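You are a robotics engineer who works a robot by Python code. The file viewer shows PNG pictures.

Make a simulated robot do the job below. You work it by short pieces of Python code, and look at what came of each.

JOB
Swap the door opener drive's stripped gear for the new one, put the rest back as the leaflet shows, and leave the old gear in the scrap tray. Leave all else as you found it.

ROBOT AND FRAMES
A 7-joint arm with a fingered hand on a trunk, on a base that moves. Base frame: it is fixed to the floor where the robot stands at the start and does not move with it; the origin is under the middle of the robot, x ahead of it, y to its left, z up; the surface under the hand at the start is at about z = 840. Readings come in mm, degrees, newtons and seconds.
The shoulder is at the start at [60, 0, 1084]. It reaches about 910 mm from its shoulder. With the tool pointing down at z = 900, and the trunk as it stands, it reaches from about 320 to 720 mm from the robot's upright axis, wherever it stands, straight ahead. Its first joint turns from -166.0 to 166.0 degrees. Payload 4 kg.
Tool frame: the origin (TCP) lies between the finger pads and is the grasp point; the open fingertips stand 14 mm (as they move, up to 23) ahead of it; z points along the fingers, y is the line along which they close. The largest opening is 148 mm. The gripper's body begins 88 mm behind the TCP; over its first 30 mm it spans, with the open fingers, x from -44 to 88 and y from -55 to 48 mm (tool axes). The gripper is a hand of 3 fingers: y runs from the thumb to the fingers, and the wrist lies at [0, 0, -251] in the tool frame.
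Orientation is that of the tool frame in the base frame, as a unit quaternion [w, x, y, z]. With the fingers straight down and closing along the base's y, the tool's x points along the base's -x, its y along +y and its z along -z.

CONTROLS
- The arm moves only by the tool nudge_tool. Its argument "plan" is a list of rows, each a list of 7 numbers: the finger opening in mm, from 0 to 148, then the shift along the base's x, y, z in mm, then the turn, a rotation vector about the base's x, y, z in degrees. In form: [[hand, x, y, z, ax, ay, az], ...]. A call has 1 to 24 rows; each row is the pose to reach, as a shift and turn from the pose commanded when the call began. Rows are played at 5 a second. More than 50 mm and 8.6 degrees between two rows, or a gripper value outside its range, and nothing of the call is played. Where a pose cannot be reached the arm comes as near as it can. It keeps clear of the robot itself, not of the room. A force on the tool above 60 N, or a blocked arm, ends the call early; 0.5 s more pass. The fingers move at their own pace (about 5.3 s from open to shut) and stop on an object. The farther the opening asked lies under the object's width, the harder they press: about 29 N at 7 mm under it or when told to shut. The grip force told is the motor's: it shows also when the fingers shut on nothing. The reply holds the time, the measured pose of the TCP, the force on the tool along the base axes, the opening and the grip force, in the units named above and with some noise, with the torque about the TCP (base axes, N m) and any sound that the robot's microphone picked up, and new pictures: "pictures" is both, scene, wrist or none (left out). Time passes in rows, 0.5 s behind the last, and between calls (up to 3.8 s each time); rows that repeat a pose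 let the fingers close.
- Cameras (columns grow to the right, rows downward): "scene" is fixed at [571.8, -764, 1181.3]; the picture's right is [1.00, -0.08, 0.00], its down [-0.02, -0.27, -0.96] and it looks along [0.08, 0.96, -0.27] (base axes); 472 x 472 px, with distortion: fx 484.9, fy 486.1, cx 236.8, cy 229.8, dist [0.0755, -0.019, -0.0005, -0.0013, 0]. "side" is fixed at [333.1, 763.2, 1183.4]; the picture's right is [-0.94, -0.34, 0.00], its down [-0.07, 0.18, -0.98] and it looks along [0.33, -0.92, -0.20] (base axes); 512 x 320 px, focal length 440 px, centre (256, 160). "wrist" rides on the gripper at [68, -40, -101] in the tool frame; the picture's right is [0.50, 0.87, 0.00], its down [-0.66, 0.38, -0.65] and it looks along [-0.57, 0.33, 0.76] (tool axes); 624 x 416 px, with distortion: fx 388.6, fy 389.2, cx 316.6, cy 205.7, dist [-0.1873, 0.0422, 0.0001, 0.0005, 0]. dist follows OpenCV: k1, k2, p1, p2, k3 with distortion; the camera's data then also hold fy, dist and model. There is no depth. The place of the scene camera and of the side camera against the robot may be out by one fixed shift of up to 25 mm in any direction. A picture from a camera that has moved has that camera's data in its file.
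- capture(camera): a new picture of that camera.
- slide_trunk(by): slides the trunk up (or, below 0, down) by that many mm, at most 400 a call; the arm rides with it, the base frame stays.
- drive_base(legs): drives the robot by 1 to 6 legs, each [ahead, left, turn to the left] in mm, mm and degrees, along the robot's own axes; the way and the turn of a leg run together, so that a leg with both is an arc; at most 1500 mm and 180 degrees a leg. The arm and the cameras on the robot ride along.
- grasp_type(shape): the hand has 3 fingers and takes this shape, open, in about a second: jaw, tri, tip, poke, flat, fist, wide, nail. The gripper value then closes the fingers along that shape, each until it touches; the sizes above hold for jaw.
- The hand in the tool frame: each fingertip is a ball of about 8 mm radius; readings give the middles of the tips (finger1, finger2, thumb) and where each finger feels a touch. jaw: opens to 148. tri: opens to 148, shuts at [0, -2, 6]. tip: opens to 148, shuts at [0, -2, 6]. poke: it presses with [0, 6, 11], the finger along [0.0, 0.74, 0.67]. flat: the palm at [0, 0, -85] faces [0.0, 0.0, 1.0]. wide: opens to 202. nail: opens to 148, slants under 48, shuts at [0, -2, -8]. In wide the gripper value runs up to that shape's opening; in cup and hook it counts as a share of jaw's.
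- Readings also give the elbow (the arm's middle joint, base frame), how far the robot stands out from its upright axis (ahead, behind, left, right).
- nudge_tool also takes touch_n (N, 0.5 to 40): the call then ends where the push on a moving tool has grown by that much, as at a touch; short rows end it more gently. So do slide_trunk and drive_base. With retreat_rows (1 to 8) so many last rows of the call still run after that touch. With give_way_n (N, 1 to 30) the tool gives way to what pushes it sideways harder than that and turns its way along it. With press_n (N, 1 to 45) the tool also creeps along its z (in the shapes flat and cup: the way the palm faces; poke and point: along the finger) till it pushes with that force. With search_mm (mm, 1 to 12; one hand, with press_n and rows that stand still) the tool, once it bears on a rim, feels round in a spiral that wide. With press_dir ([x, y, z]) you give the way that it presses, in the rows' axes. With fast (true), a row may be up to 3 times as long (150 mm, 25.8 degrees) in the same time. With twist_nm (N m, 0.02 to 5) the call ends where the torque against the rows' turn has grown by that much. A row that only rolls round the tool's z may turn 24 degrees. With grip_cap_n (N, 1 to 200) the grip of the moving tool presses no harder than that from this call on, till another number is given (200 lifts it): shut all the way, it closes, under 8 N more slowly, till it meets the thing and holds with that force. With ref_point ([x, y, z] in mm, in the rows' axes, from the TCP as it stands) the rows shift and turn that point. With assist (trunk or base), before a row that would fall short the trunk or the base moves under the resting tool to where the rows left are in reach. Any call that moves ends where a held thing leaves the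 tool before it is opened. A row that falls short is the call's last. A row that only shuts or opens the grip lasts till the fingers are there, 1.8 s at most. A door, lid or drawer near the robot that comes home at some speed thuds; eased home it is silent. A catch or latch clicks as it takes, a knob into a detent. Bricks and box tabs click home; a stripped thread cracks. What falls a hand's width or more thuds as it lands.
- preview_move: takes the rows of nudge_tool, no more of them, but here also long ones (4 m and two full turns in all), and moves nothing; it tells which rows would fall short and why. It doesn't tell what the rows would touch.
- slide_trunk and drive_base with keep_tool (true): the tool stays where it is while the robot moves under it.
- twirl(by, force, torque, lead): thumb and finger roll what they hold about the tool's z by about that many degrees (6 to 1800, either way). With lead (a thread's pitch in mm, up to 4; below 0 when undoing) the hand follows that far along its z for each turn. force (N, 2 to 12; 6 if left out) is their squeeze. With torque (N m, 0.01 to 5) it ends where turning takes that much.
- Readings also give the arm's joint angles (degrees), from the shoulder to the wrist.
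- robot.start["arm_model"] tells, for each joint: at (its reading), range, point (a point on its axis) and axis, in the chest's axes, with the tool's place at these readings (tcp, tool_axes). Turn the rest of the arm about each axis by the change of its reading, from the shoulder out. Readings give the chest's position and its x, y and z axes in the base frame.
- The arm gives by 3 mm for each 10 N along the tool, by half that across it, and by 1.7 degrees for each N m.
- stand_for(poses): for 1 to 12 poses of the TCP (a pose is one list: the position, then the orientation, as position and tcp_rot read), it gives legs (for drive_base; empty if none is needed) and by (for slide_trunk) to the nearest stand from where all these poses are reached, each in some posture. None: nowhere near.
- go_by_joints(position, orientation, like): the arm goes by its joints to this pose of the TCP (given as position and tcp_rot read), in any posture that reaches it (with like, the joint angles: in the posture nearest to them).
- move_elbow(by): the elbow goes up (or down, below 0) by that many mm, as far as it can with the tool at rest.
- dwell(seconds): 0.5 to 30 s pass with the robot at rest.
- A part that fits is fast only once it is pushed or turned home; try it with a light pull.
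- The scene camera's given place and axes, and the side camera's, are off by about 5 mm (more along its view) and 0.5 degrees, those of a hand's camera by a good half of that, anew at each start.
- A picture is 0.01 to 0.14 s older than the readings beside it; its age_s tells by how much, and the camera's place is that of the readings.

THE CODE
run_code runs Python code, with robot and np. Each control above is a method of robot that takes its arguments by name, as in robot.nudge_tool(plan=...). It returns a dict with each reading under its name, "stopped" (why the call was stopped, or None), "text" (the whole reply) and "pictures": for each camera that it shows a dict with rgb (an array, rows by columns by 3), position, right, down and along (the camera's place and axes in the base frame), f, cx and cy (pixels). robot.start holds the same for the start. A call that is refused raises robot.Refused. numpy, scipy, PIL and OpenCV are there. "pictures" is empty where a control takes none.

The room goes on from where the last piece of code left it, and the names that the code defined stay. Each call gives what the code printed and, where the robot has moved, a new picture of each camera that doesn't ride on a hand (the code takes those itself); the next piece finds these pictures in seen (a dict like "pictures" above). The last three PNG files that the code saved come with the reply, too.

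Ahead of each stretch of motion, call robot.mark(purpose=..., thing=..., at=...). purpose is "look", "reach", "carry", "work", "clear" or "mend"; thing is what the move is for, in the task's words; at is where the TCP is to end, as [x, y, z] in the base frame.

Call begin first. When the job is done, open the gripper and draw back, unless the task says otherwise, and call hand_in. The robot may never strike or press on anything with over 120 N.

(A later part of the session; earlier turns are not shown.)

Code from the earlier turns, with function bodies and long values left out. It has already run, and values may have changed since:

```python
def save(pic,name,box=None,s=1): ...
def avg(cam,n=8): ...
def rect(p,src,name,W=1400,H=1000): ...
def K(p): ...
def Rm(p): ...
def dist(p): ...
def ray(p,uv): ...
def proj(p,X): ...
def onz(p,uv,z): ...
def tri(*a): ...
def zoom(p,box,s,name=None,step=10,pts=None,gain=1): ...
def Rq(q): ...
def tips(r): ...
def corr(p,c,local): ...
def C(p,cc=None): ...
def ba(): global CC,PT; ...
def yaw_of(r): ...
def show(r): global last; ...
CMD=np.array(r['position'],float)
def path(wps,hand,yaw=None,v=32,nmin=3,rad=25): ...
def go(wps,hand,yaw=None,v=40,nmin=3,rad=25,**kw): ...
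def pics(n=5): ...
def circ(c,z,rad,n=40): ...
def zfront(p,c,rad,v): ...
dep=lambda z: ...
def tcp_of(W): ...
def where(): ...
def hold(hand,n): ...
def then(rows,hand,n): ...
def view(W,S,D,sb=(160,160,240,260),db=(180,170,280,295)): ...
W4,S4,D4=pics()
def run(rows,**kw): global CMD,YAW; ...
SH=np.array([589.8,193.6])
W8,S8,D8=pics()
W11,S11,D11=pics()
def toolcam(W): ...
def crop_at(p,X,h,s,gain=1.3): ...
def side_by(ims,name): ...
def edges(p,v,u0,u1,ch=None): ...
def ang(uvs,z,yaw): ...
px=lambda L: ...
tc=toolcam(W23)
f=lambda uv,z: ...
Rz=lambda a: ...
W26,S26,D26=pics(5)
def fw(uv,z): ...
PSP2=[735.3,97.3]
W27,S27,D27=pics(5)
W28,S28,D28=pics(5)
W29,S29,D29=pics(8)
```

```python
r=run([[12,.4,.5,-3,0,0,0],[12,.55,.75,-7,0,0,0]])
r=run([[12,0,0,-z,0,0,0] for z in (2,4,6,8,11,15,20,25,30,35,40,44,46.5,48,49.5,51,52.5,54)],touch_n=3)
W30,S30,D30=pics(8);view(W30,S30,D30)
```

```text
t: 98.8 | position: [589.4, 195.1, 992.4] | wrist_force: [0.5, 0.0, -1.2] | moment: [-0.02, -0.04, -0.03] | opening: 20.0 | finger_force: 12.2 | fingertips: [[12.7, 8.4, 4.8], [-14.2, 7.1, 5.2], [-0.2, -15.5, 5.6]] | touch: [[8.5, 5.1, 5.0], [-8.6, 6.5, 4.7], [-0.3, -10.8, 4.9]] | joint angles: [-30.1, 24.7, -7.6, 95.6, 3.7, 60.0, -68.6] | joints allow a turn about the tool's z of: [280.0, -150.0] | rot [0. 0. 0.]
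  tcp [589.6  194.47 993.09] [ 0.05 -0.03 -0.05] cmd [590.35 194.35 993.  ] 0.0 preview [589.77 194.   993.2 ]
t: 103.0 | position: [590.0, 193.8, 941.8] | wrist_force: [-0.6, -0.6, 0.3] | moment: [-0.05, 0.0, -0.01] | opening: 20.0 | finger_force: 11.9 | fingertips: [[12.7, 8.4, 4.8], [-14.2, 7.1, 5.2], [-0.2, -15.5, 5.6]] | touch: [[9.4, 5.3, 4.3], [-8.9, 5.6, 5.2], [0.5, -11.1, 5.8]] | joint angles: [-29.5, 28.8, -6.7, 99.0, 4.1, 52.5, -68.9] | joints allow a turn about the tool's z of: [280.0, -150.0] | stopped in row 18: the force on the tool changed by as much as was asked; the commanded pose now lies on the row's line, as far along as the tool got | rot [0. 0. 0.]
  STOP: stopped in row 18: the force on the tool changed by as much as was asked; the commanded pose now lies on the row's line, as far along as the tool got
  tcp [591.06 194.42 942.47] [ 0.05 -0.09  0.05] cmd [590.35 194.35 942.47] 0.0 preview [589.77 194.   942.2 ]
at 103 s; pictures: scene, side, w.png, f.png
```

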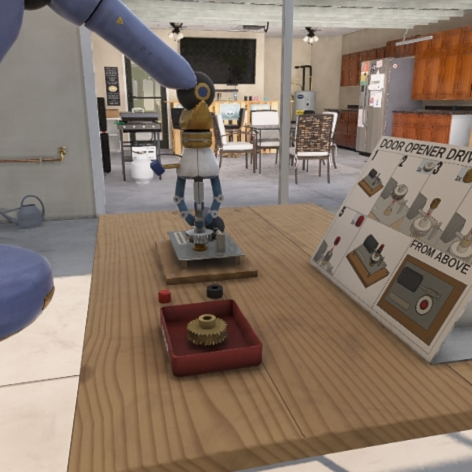

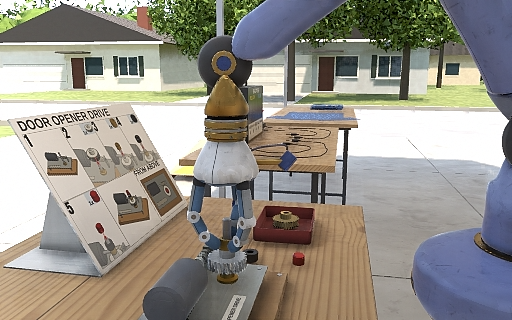

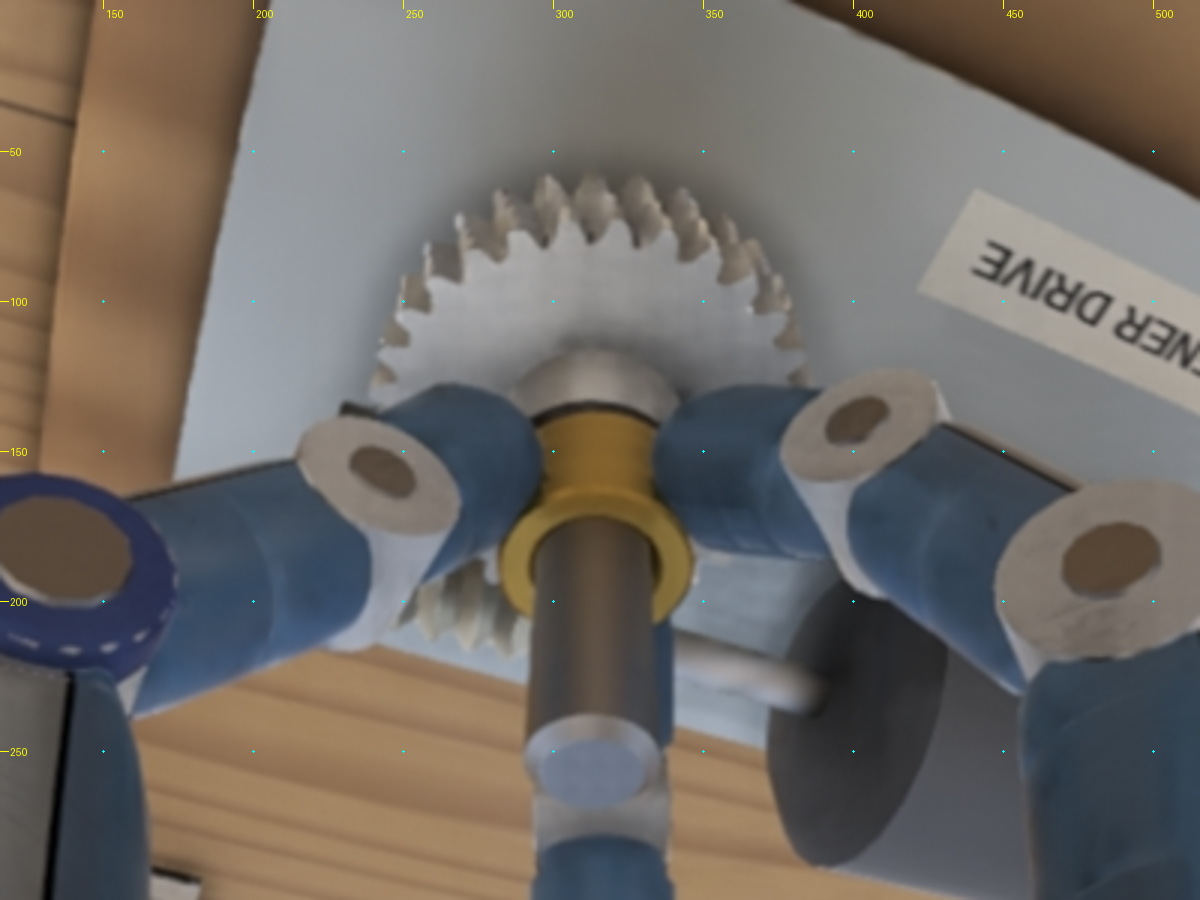

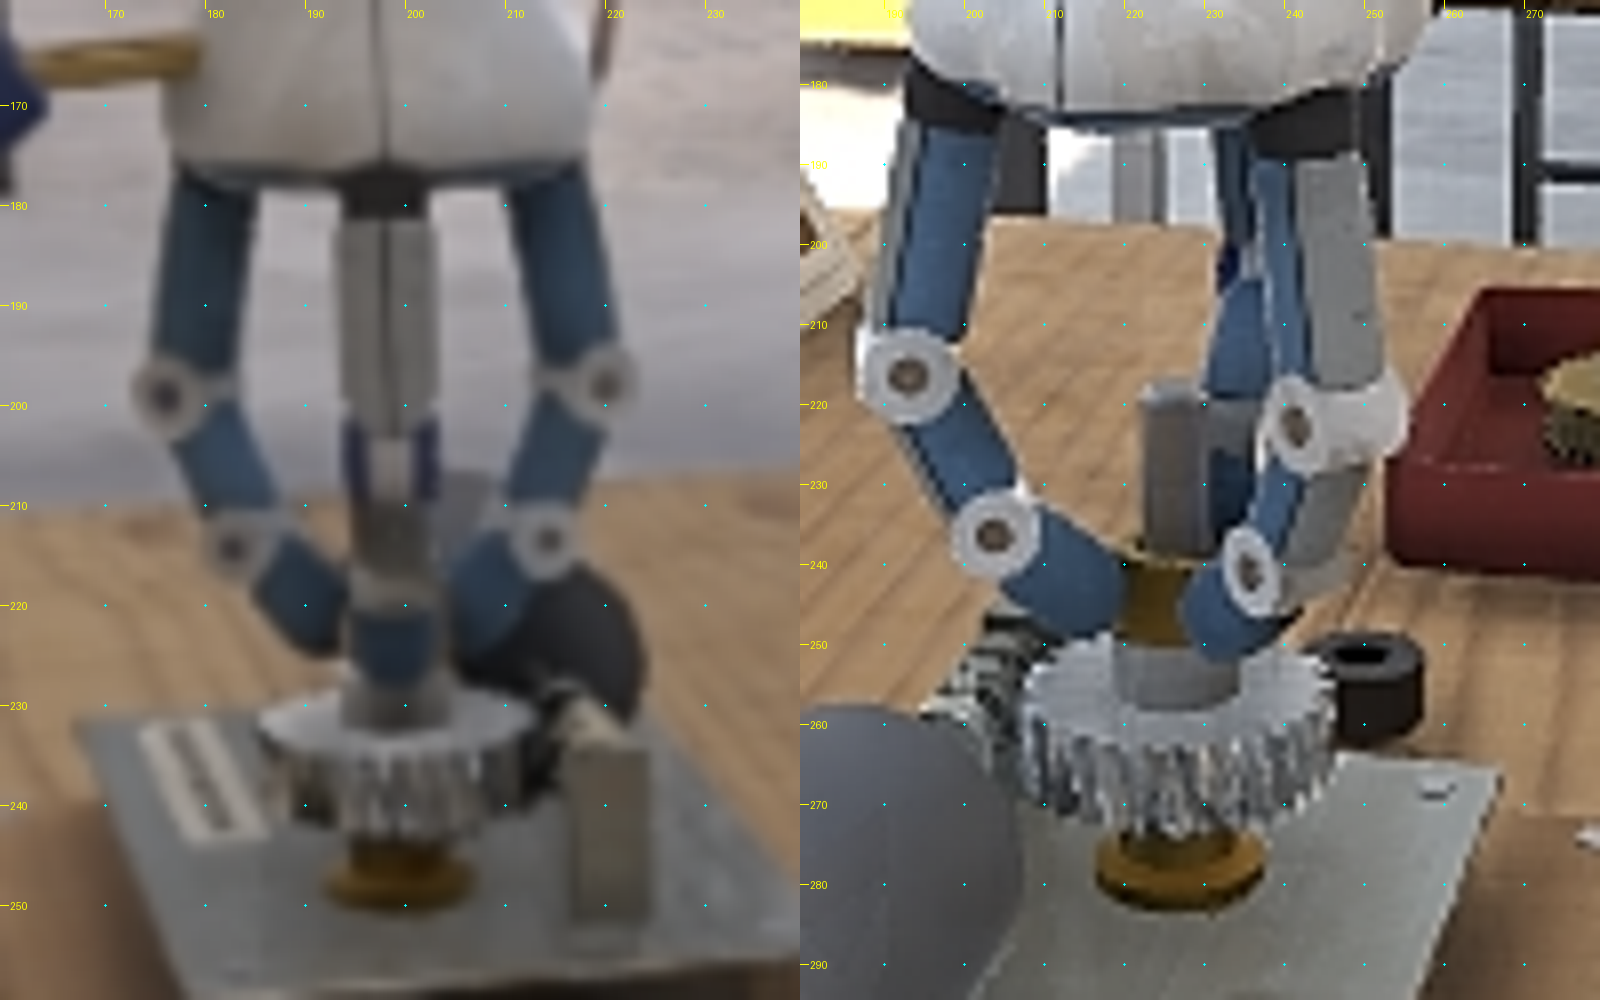

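```python
robot.mark(purpose='clear',thing='brass spacer',at=[*SH,1005])
r=run(hold(42,3))
PCOL2=[614.3,35.3]
robot.mark(purpose='reach',thing='black collar',at=[*PCOL2,855.2])
r=go([[*SH,1016],[610,58,1002],[*PCOL2,925],[*PCOL2,876]],42,rad=28,v=32)
W31,S31,D31=pics(5)
zoom(W31,(216,60,416,260),5,'w.png',10,pts=proj(tc,np.r_[circ([0.4,0.05],856.3-CMD[2],14.5),circ([0.4,0.05],856.3-CMD[2],7)]))
```

```text
t: 104.8 | position: [590.1, 193.9, 941.5] | wrist_force: [0.2, 1.0, 0.8] | mean force: [-0.05, -0.39, 0.32] | moment: [0.0, -0.02, 0.01] | opening: 43.0 | finger_force: 0.1 | fingertips: [[24.8, 14.1, 4.4], [-23.8, 14.5, 4.9], [0.3, -28.1, 6.0]] | joint angles: [-29.4, 28.8, -6.7, 99.0, 4.1, 52.4, -68.9] | joints allow a turn about the tool's z of: [280.0, -150.0] | rot [0. 0. 0.]
  tcp [591.16 194.56 942.19] [ 0.1  -0.09  0.05] cmd [590.35 194.35 942.47] 0.0 preview [590.1  193.83 941.77]
t: 108.4 | position: [614.6, 36.3, 874.4] | wrist_force: [-0.5, 0.6, 0.1] | moment: [0.01, -0.02, 0.01] | opening: 43.0 | finger_force: 0.1 | fingertips: [[24.8, 14.1, 4.4], [-23.8, 14.5, 4.9], [0.3, -28.1, 6.0]] | joint angles: [-11.8, 33.6, -9.3, 105.5, 7.9, 41.5, -92.0] | joints allow a turn about the tool's z of: [310.0, -130.0] | rot [0. 0. 0.]
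  tcp [615.31  35.69 874.16] [ 0.08 -0.05 -0.04] cmd [614.3  35.3 876. ] 0.0 preview [614.1   34.83 874.77]
at 108 s; pictures: scene, side, w.png
```

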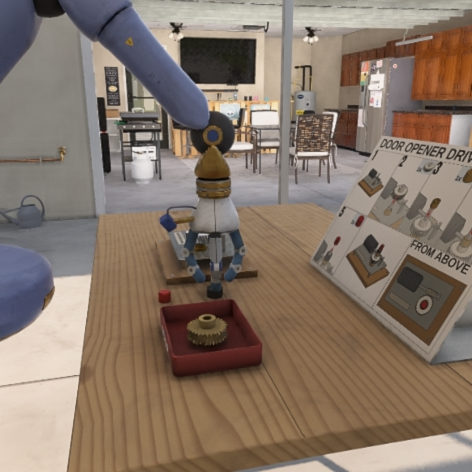

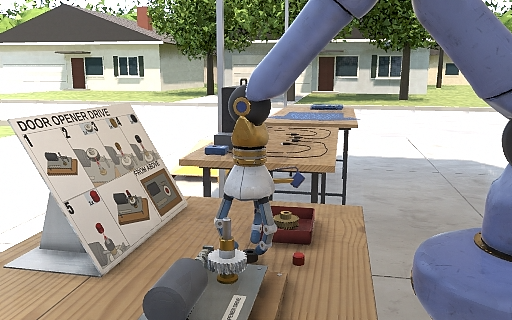

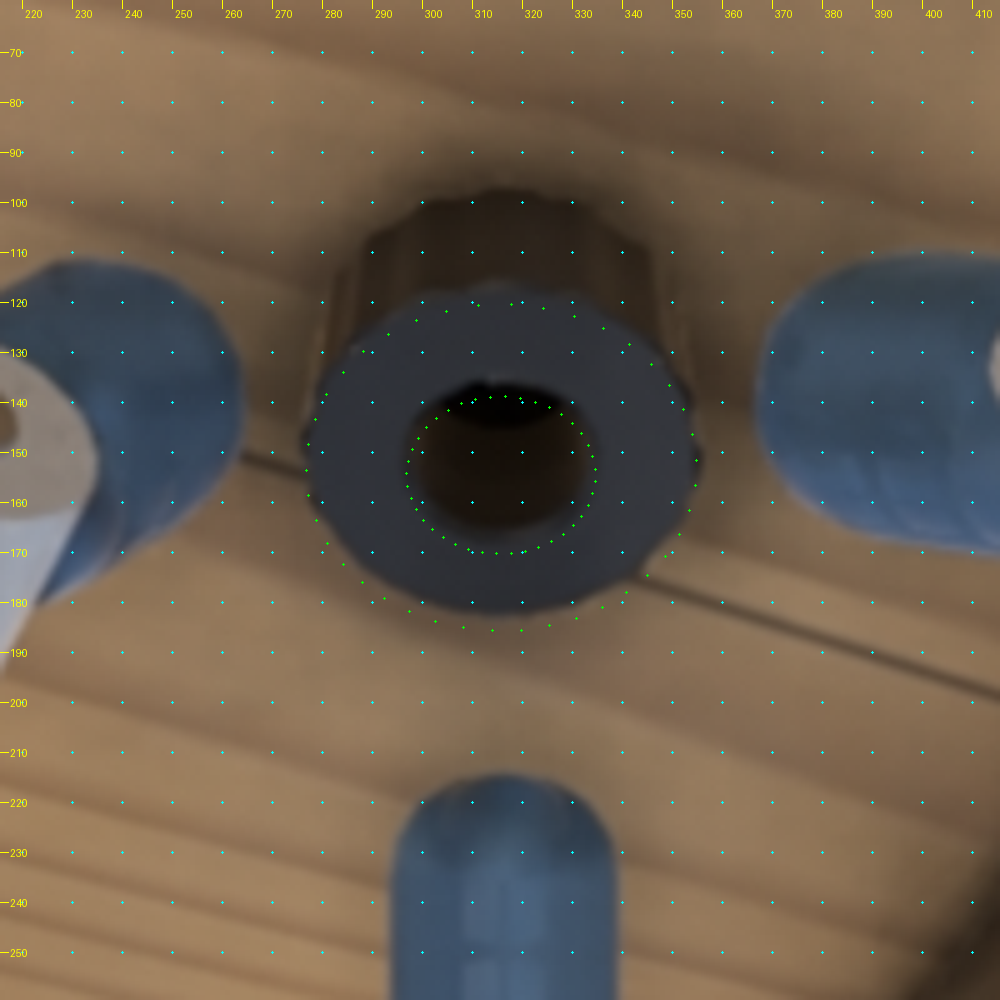

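```python
CMD[2]=874.9;CMD[0]+=.4
r=run([[42,-1.8,-1,-z,0,0,0] for z in (4,11,16,18.7)])
r=run([[20,0,0,-1,0,0,0]]*4)
W32=avg('wrist',5)
side_by([zoom(W32,(230,90,400,260),5),zoom(W8,(230,90,400,260),5)],'p.png')
```

```text
t: 109.5 | position: [612.8, 33.8, 856.8] | wrist_force: [0.3, 0.7, 0.7] | moment: [-0.03, 0.03, -0.03] | opening: 43.0 | finger_force: 0.1 | fingertips: [[24.8, 14.1, 4.4], [-23.8, 14.5, 4.9], [0.3, -28.1, 6.0]] | joint angles: [-11.2, 35.4, -8.8, 106.4, 8.2, 38.8, -92.4] | joints allow a turn about the tool's z of: [310.0, -130.0] | rot [0. 0. 0.]
  tcp [613.24  34.13 856.68] [ 0.11 -0.07  0.05] cmd [612.9  34.3 856.2] 0.0 preview [612.1   33.83 856.77]
t: 110.8 | position: [612.1, 33.7, 855.1] | wrist_force: [0.2, 0.0, 0.8] | mean force: [0.03, 0.02, 0.08] | moment: [-0.03, -0.02, 0.01] | opening: 29.1 | finger_force: 9.1 | fingertips: [[17.2, 9.8, 5.0], [-18.0, 9.8, 4.7], [-0.3, -19.7, 4.5]] | touch: [[11.5, 6.6, 5.4], [-13.4, 6.2, 5.4], [-0.4, -14.8, 4.8]] | joint angles: [-11.2, 35.5, -8.7, 106.4, 8.2, 38.6, -92.4] | joints allow a turn about the tool's z of: [310.0, -130.0] | rot [0. 0. 0.]
  tcp [612.18  34.01 855.52] [ 0.21 -0.17  0.05] cmd [612.9  34.3 855.2] 0.0 preview [611.97  34.03 855.73]
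at 111 s; pictures: scene, side, p.png
```

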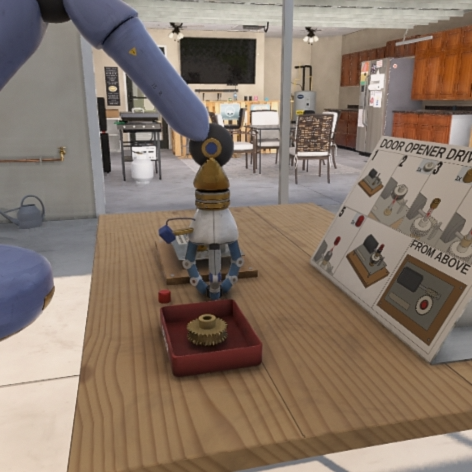

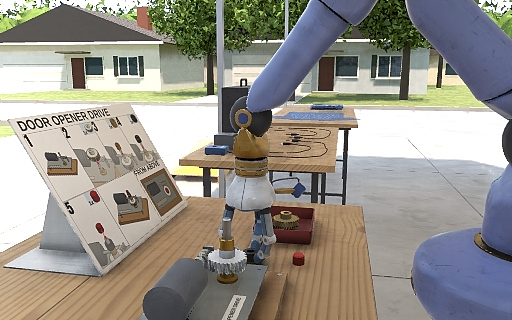

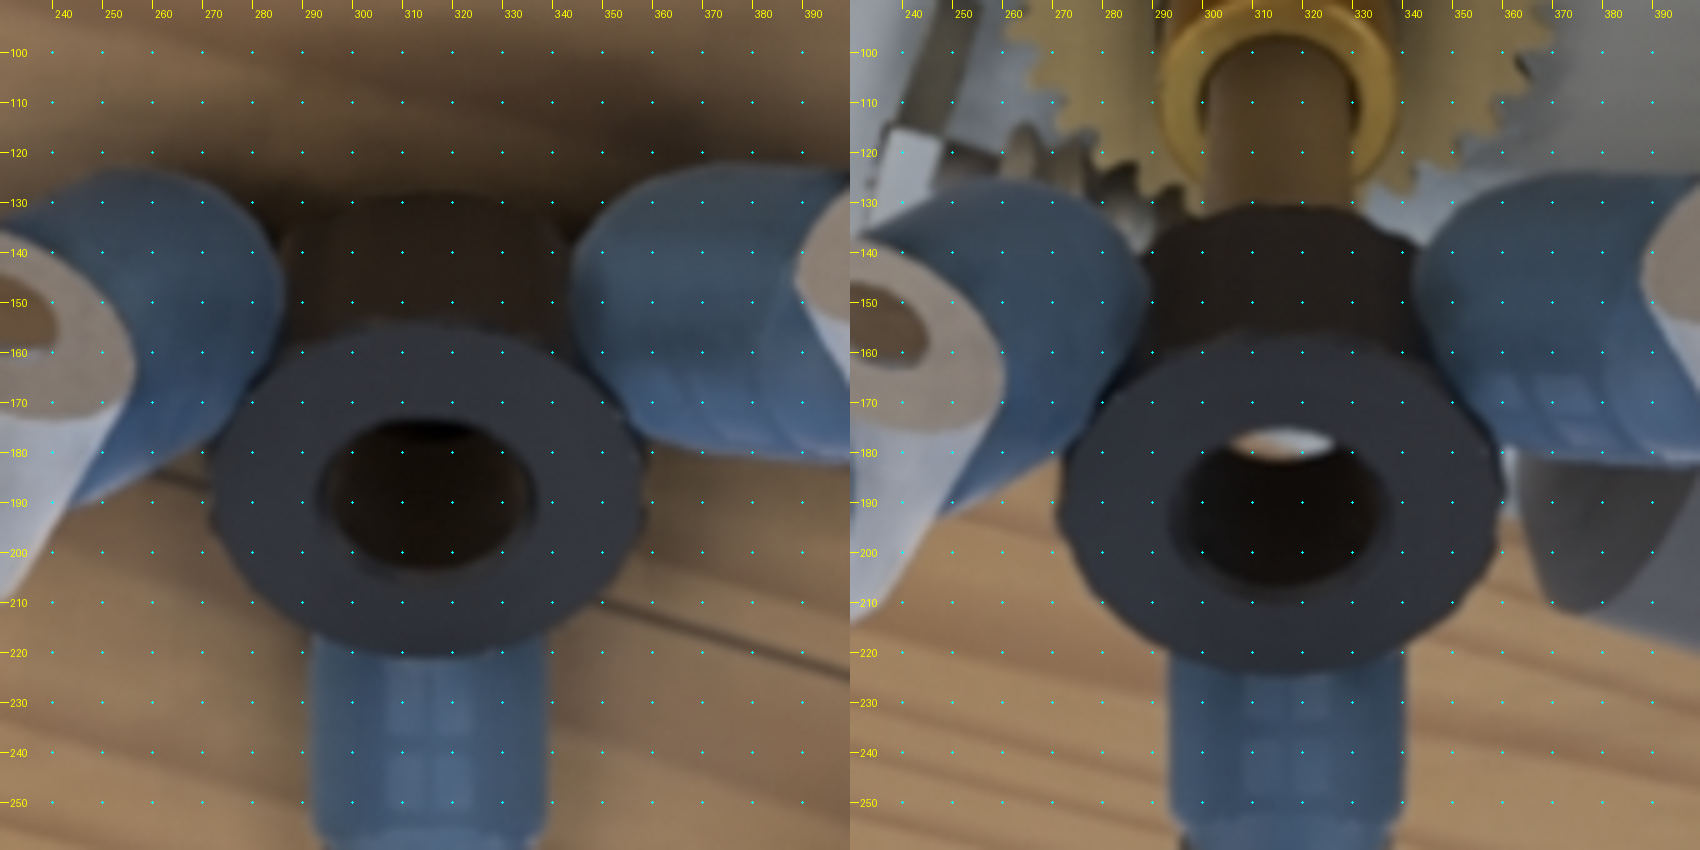

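```python
robot.mark(purpose='carry',thing='black collar',at=[*SH,959.5])
r=go([[CMD[0],CMD[1],925],[606,85,1012],[SH[0]+2,SH[1]-14,1012],[SH[0]+.6,SH[1]+.3,1000]],20,rad=45,v=32)
W33,S33,D33=pics(8)
side_by([zoom(W33,(230,50,400,240),5,gain=1.3),zoom(W8,(230,50,400,240),5,gain=1.3)],'w.png')
side_by([zoom(S33,(178,172,218,222),11,gain=1.2),zoom(S8,(178,172,218,222),11,gain=1.2),zoom(D33,(203,180,249,230),11),zoom(D8,(203,180,249,230),11)],'p.png')
```

```text
t: 113.9 | position: [589.7, 195.0, 1002.6] | wrist_force: [0.4, -0.1, 1.6] | moment: [0.05, 0.0, 0.02] | opening: 26.9 | finger_force: 12.3 | fingertips: [[17.2, 9.8, 5.0], [-18.0, 9.8, 4.7], [-0.3, -19.7, 4.5]] | touch: [[11.5, 7.6, 5.2], [-12.7, 7.0, 5.3], [0.0, -15.1, 6.2]] | joint angles: [-29.8, 24.1, -7.2, 94.8, 3.4, 61.2, -68.4] | joints allow a turn about the tool's z of: [280.0, -150.0] | rot [0. 0. 0.]
  tcp [ 590.14  194.5  1002.2 ] [ 0.15 -0.08 -0.04] cmd [ 590.4  193.9 1000. ] 0.0 preview [588.97 194.03 999.73]
at 114 s; pictures: scene, side, w.png, p.png
```

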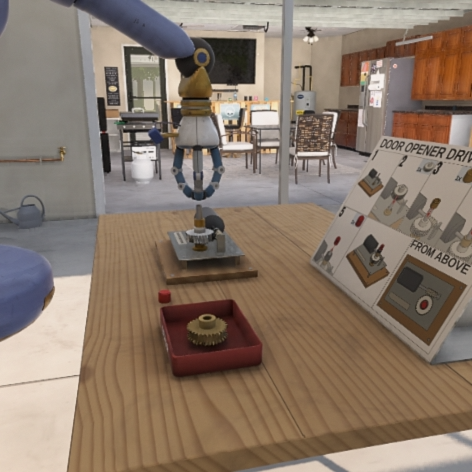

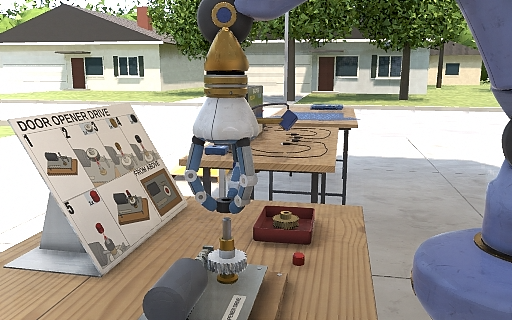

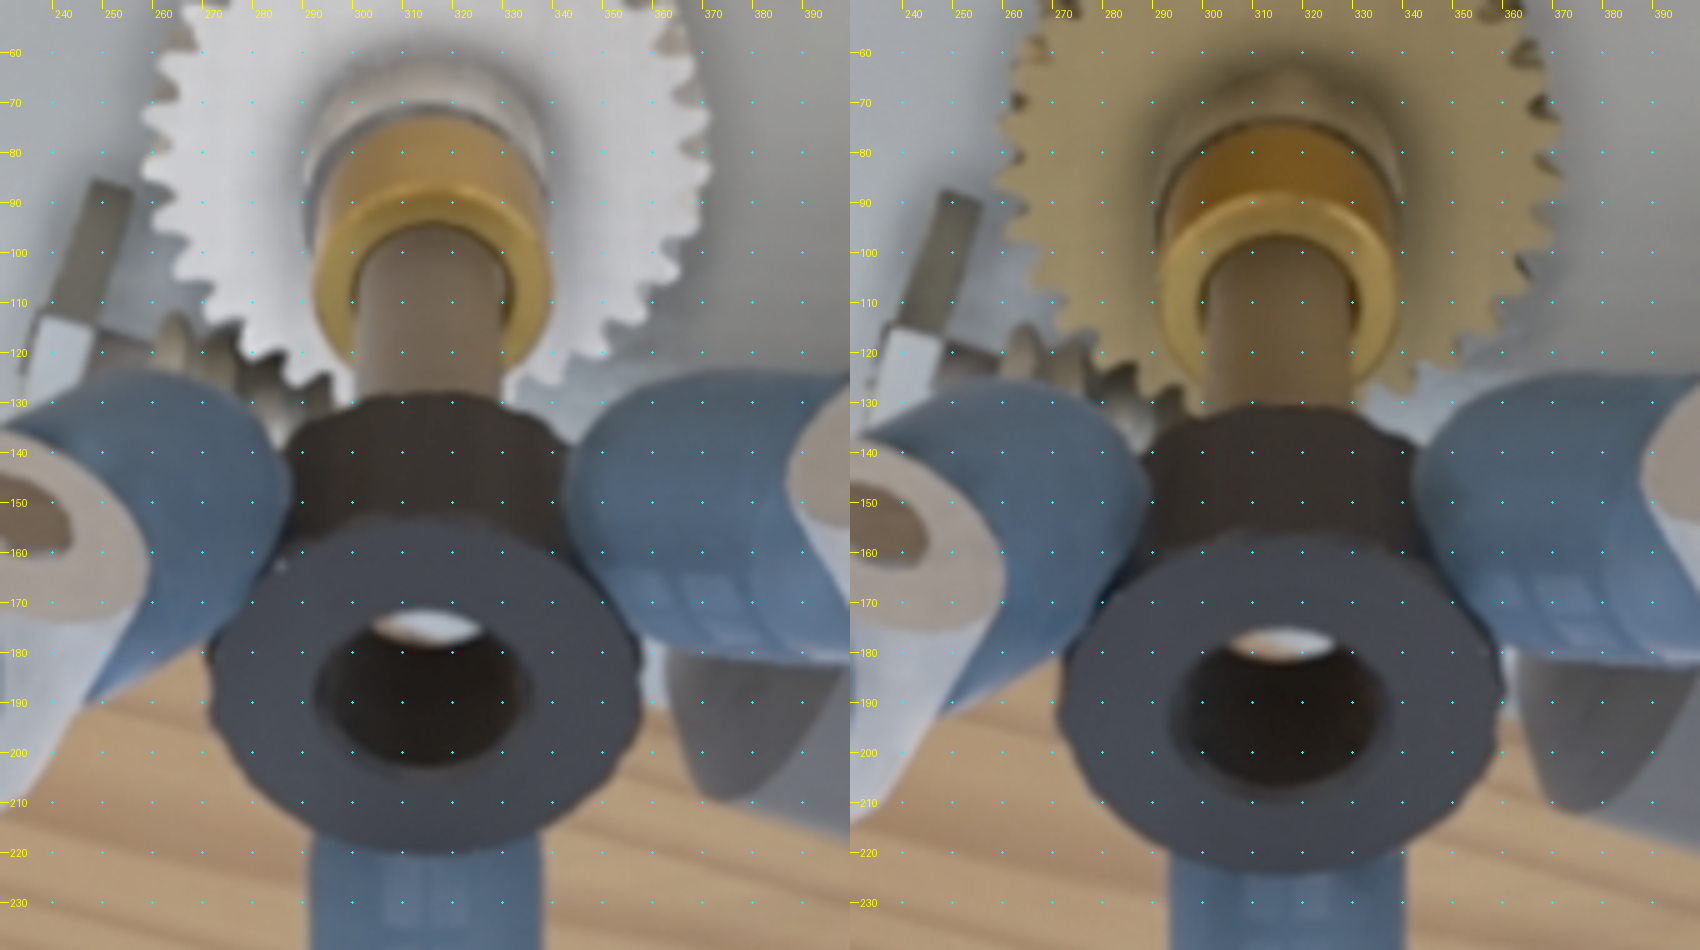

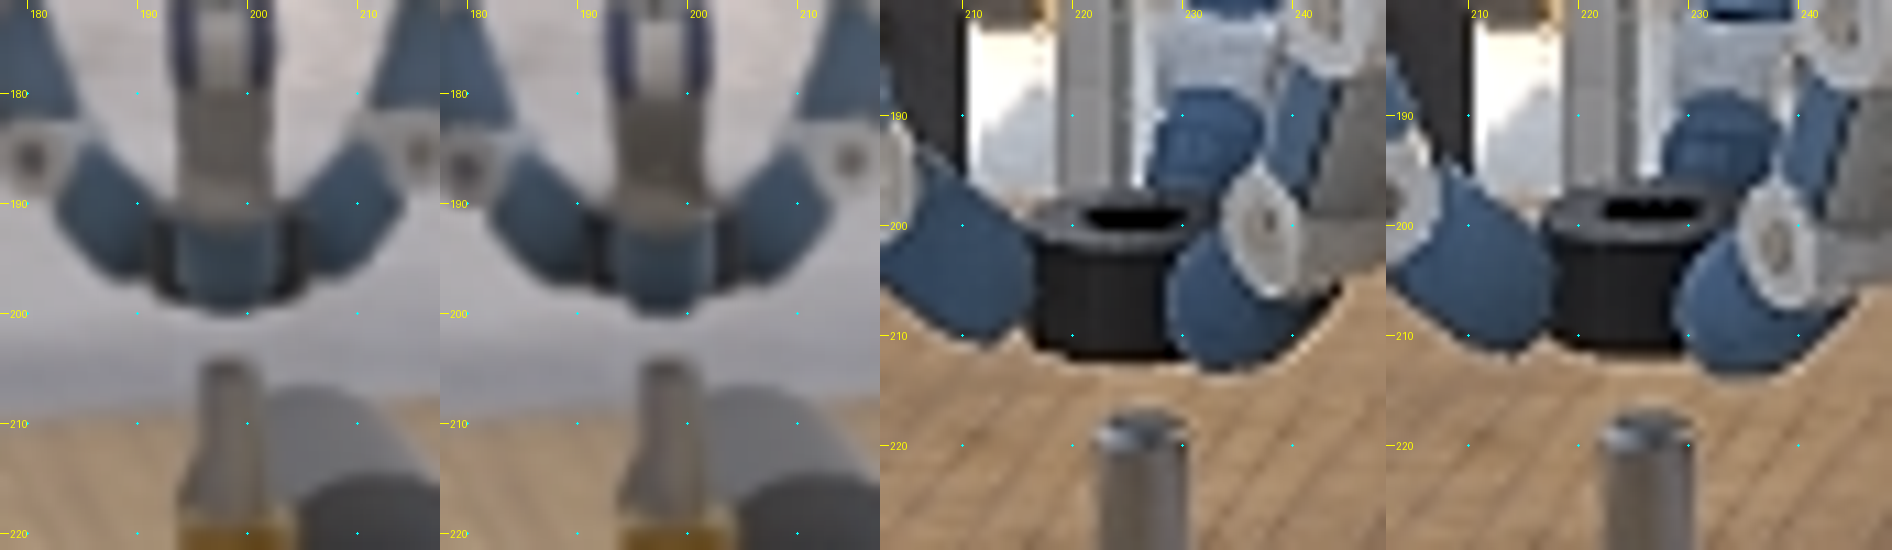

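```python
r=run([[20,0,0,-z,0,0,0] for z in (4,7,9,11,13,15,18,22,27,32,36,38,39.5,41,42.5,44,45.5)],touch_n=3)
assert r['stopped'] and CMD[2]<962.5
robot.mark(purpose='clear',thing='black collar',at=[*SH,1005])
r=run(hold(42,3))
PCAP2=[525.4,20.4]
robot.mark(purpose='reach',thing='red cap',at=[*PCAP2,855.2])
r=go([[*SH,1016],[535,45,1002],[*PCAP2,925],[*PCAP2,878]],42,rad=28,v=32)
W34,S34,D34=pics(5)
zoom(W34,(216,60,416,260),5,'w.png',10,pts=proj(tc,np.r_[circ([0.4,0.05],858-CMD[2],9.3),circ([0.4,0.05],840-CMD[2],10.75)]))
side_by([zoom(S34,(178,195,218,260),11,gain=1.2),zoom(S4,(178,195,218,260),11,gain=1.2),zoom(D34,(203,210,249,288),11),zoom(D4,(203,210,249,288),11)],'p.png')
```

```text
t: 117.8 | position: [588.5, 194.1, 958.0] | wrist_force: [0.5, -0.5, 1.8] | moment: [-0.04, -0.01, -0.03] | opening: 27.7 | finger_force: 11.8 | fingertips: [[16.4, 8.9, 4.9], [-18.0, 9.8, 4.7], [-0.3, -19.7, 4.5]] | touch: [[11.7, 6.5, 4.8], [-13.9, 7.4, 4.5], [0.0, -15.0, 4.6]] | joint angles: [-29.3, 27.1, -6.5, 98.2, 3.6, 54.8, -68.6] | joints allow a turn about the tool's z of: [280.0, -150.0] | stopped in row 17: the force on the tool changed by as much as was asked; the commanded pose now lies on the row's line, as far along as the tool got | rot [0. 0. 0.]
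  STOP: stopped in row 17: the force on the tool changed by as much as was asked; the commanded pose now lies on the row's line, as far along as the tool got
  tcp [589.24 194.77 958.79] [ 0.02 -0.22  0.01] cmd [590.4  193.9  958.79] 0.0 preview [588.7 194.  957.7]
t: 119.5 | position: [588.5, 194.2, 957.6] | wrist_force: [0.9, 0.2, -0.3] | mean force: [-0.01, -0.09, 0.8] | moment: [0.04, 0.01, 0.0] | opening: 43.7 | finger_force: 0.1 | fingertips: [[25.5, 13.6, 4.8], [-25.5, 14.6, 5.2], [0.1, -29.2, 6.0]] | joint angles: [-29.3, 27.2, -6.5, 98.2, 3.7, 54.8, -68.6] | joints allow a turn about the tool's z of: [280.0, -150.0] | rot [0. 0. 0.]
  tcp [589.27 194.85 958.39] [ 0.05 -0.2   0.01] cmd [590.4  193.9  958.79] 0.0 preview [589.03 194.   958.  ]
t: 122.9 | position: [523.7, 19.4, 878.0] | wrist_force: [-1.4, 0.9, 0.7] | moment: [-0.03, -0.03, -0.01] | opening: 43.6 | finger_force: 0.0 | fingertips: [[25.5, 13.6, 4.8], [-25.5, 14.6, 5.2], [0.1, -29.2, 6.0]] | joint angles: [-11.2, 22.3, -9.2, 125.4, 6.6, 32.8, -92.8] | joints allow a turn about the tool's z of: [320.0, -140.0] | rot [0. 0. 0.]
  tcp [524.12  20.3  878.24] [0.12 0.01 0.07] cmd [525.4  20.4 878. ] 0.0 preview [524.03  20.   878.  ]
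at 123 s; pictures: scene, side, w.png, p.png
```

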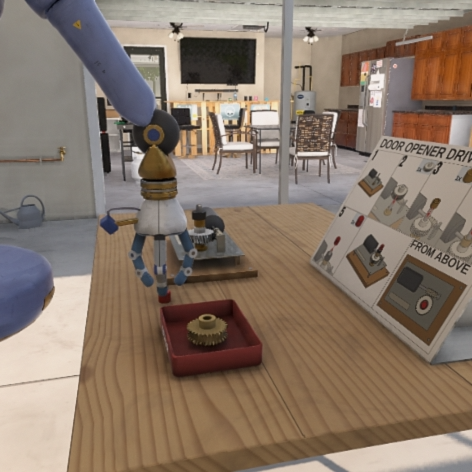

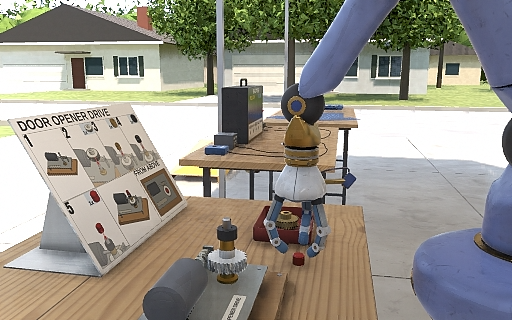

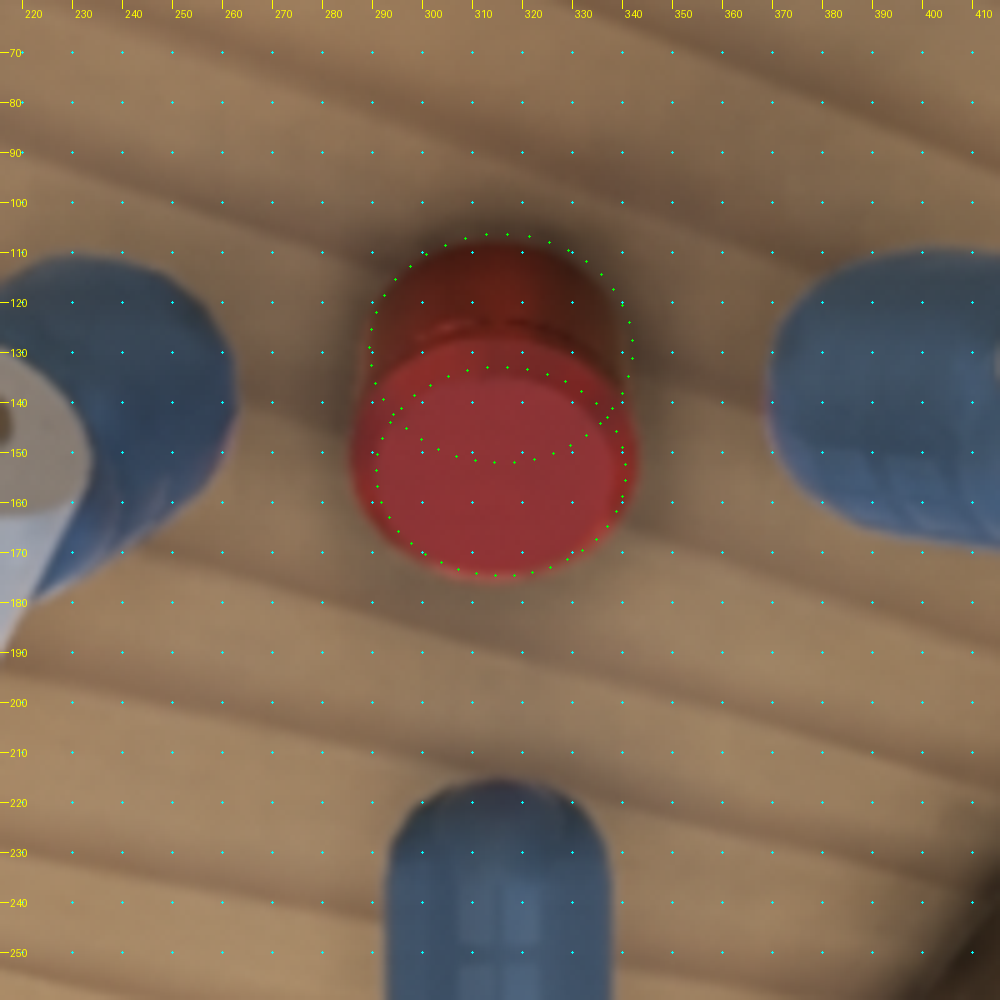

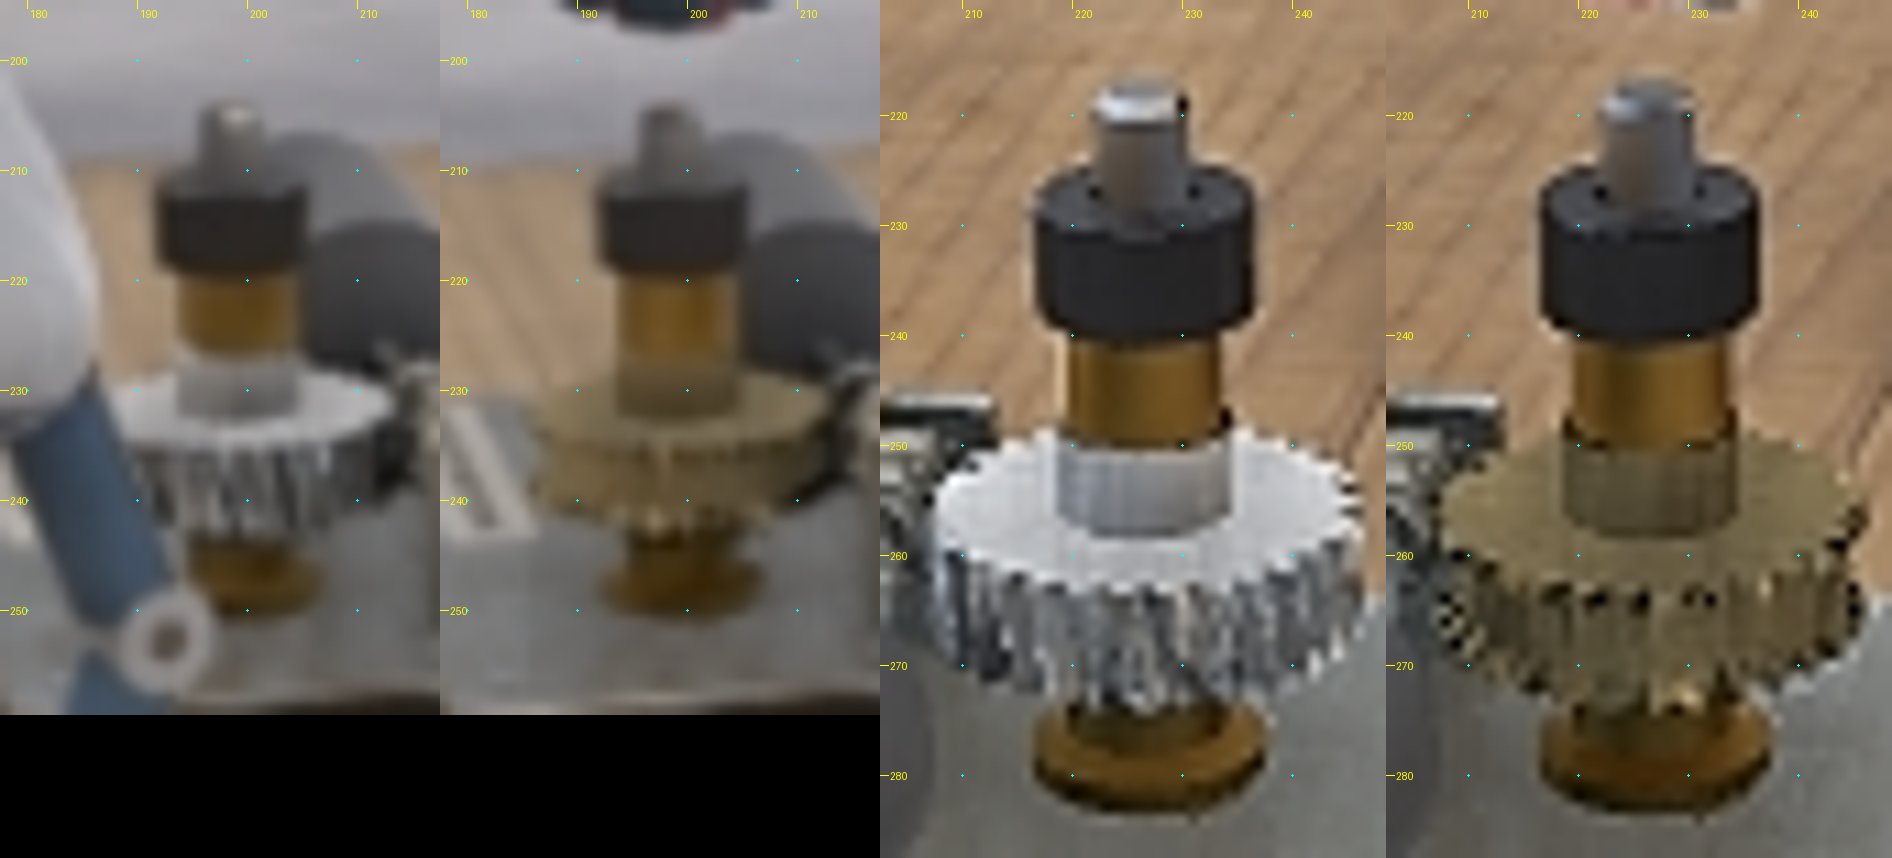

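```python
r=run([[34,.5,-.3,-z,0,0,0] for z in (5,13,19,21.8)])
r=run([[13,0,0,-1.3,0,0,0]]*4,grip_cap_n=18)
W35=avg('wrist',5)
side_by([zoom(W35,(230,90,400,260),5),zoom(W4,(230,90,400,260),5)],'p.png')
```

```text
t: 124.2 | position: [525.2, 19.3, 855.2] | wrist_force: [0.6, -0.1, -1.0] | moment: [-0.02, 0.0, -0.01] | opening: 33.0 | finger_force: 0.2 | fingertips: [[21.1, 12.2, 6.3], [-21.6, 11.4, 5.7], [0.1, -25.3, 6.1]] | joint angles: [-12.2, 25.7, -10.4, 125.7, 9.4, 29.3, -95.4] | joints allow a turn about the tool's z of: [320.0, -140.0] | rot [0. 0. 0.]
  tcp [525.79  20.53 855.81] [ 0.05 -0.06  0.05] cmd [525.9  20.1 856.2] 0.0 preview [525.2   20.23 856.03]
t: 125.2 | position: [524.5, 20.1, 854.8] | wrist_force: [-0.2, -0.5, -0.4] | mean force: [-0.52, 0.29, 2.52] | moment: [-0.01, 0.01, -0.01] | opening: 19.7 | finger_force: 18.0 | fingertips: [[14.0, 7.1, 4.9], [-13.8, 8.7, 5.1], [-0.8, -14.7, 5.3]] | touch: [[9.6, 5.0, 4.8], [-8.8, 4.8, 5.5], [-0.2, -9.7, 5.5]] | joint angles: [-12.1, 25.9, -10.3, 125.7, 9.4, 29.1, -95.4] | joints allow a turn about the tool's z of: [320.0, -140.0] | rot [0. 0. 0.]
  tcp [525.6   19.83 854.98] [ 0.08 -0.17  0.01] cmd [525.9  20.1 854.9] 0.0 preview [524.8   19.97 854.43]
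at 125 s; pictures: scene, side, p.png
```

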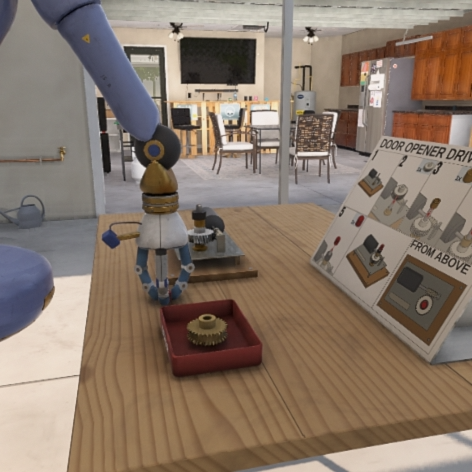

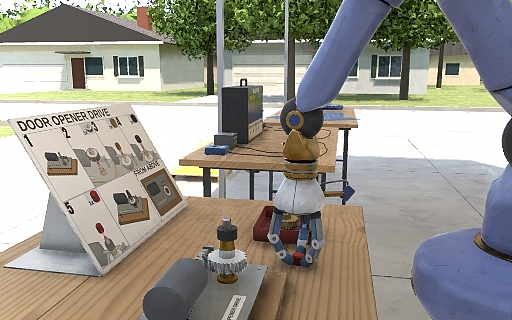

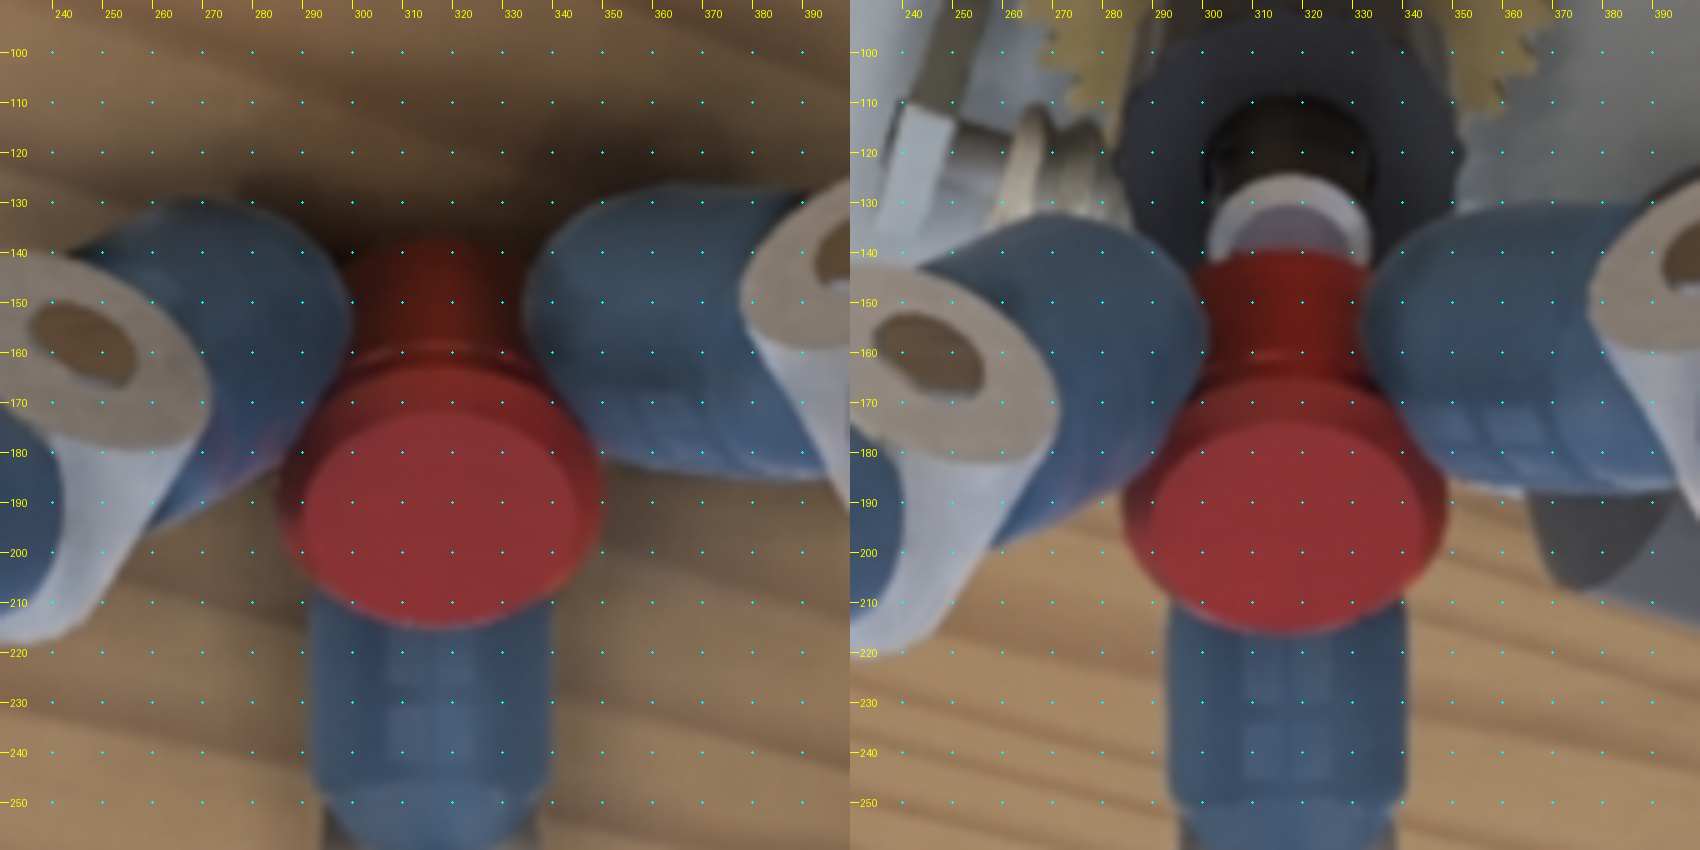

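```python
robot.mark(purpose='carry',thing='red cap',at=[*SH,976.5])
r=go([[CMD[0],CMD[1],925],[548,80,1014],[SH[0]-5,SH[1]-14,1014],[SH[0]+1.2,SH[1]-.1,1002]],13,rad=45,v=32)
W36,S36,D36=pics(8)
side_by([zoom(W36,(230,50,400,240),5,gain=1.3),zoom(W4,(230,50,400,240),5,gain=1.3)],'w.png')
side_by([zoom(S36,(178,172,218,222),11,gain=1.2),zoom(S4,(178,172,218,222),11,gain=1.2),zoom(D36,(203,180,249,230),11),zoom(D4,(203,180,249,230),11)],'p.png')
```

```text
t: 128.4 | position: [590.4, 193.9, 1001.4] | wrist_force: [-0.5, 0.2, 0.0] | moment: [0.0, 0.0, -0.01] | opening: 19.2 | finger_force: 17.9 | fingertips: [[14.0, 7.1, 4.9], [-13.8, 8.7, 5.1], [-0.8, -14.7, 5.3]] | touch: [[10.0, 5.6, 5.1], [-9.6, 5.0, 5.4], [0.2, -9.7, 4.6]] | joint angles: [-28.0, 24.1, -4.9, 94.7, 2.3, 61.3, -67.6] | joints allow a turn about the tool's z of: [280.0, -150.0] | rot [0. 0. 0.]
  tcp [ 591.13  194.35 1001.2 ] [ 0.04 -0.14  0.1 ] cmd [ 591.   193.5 1002. ] 0.0 preview [ 589.8   192.97 1002.1 ]
at 128 s; pictures: scene, side, w.png, p.png
```

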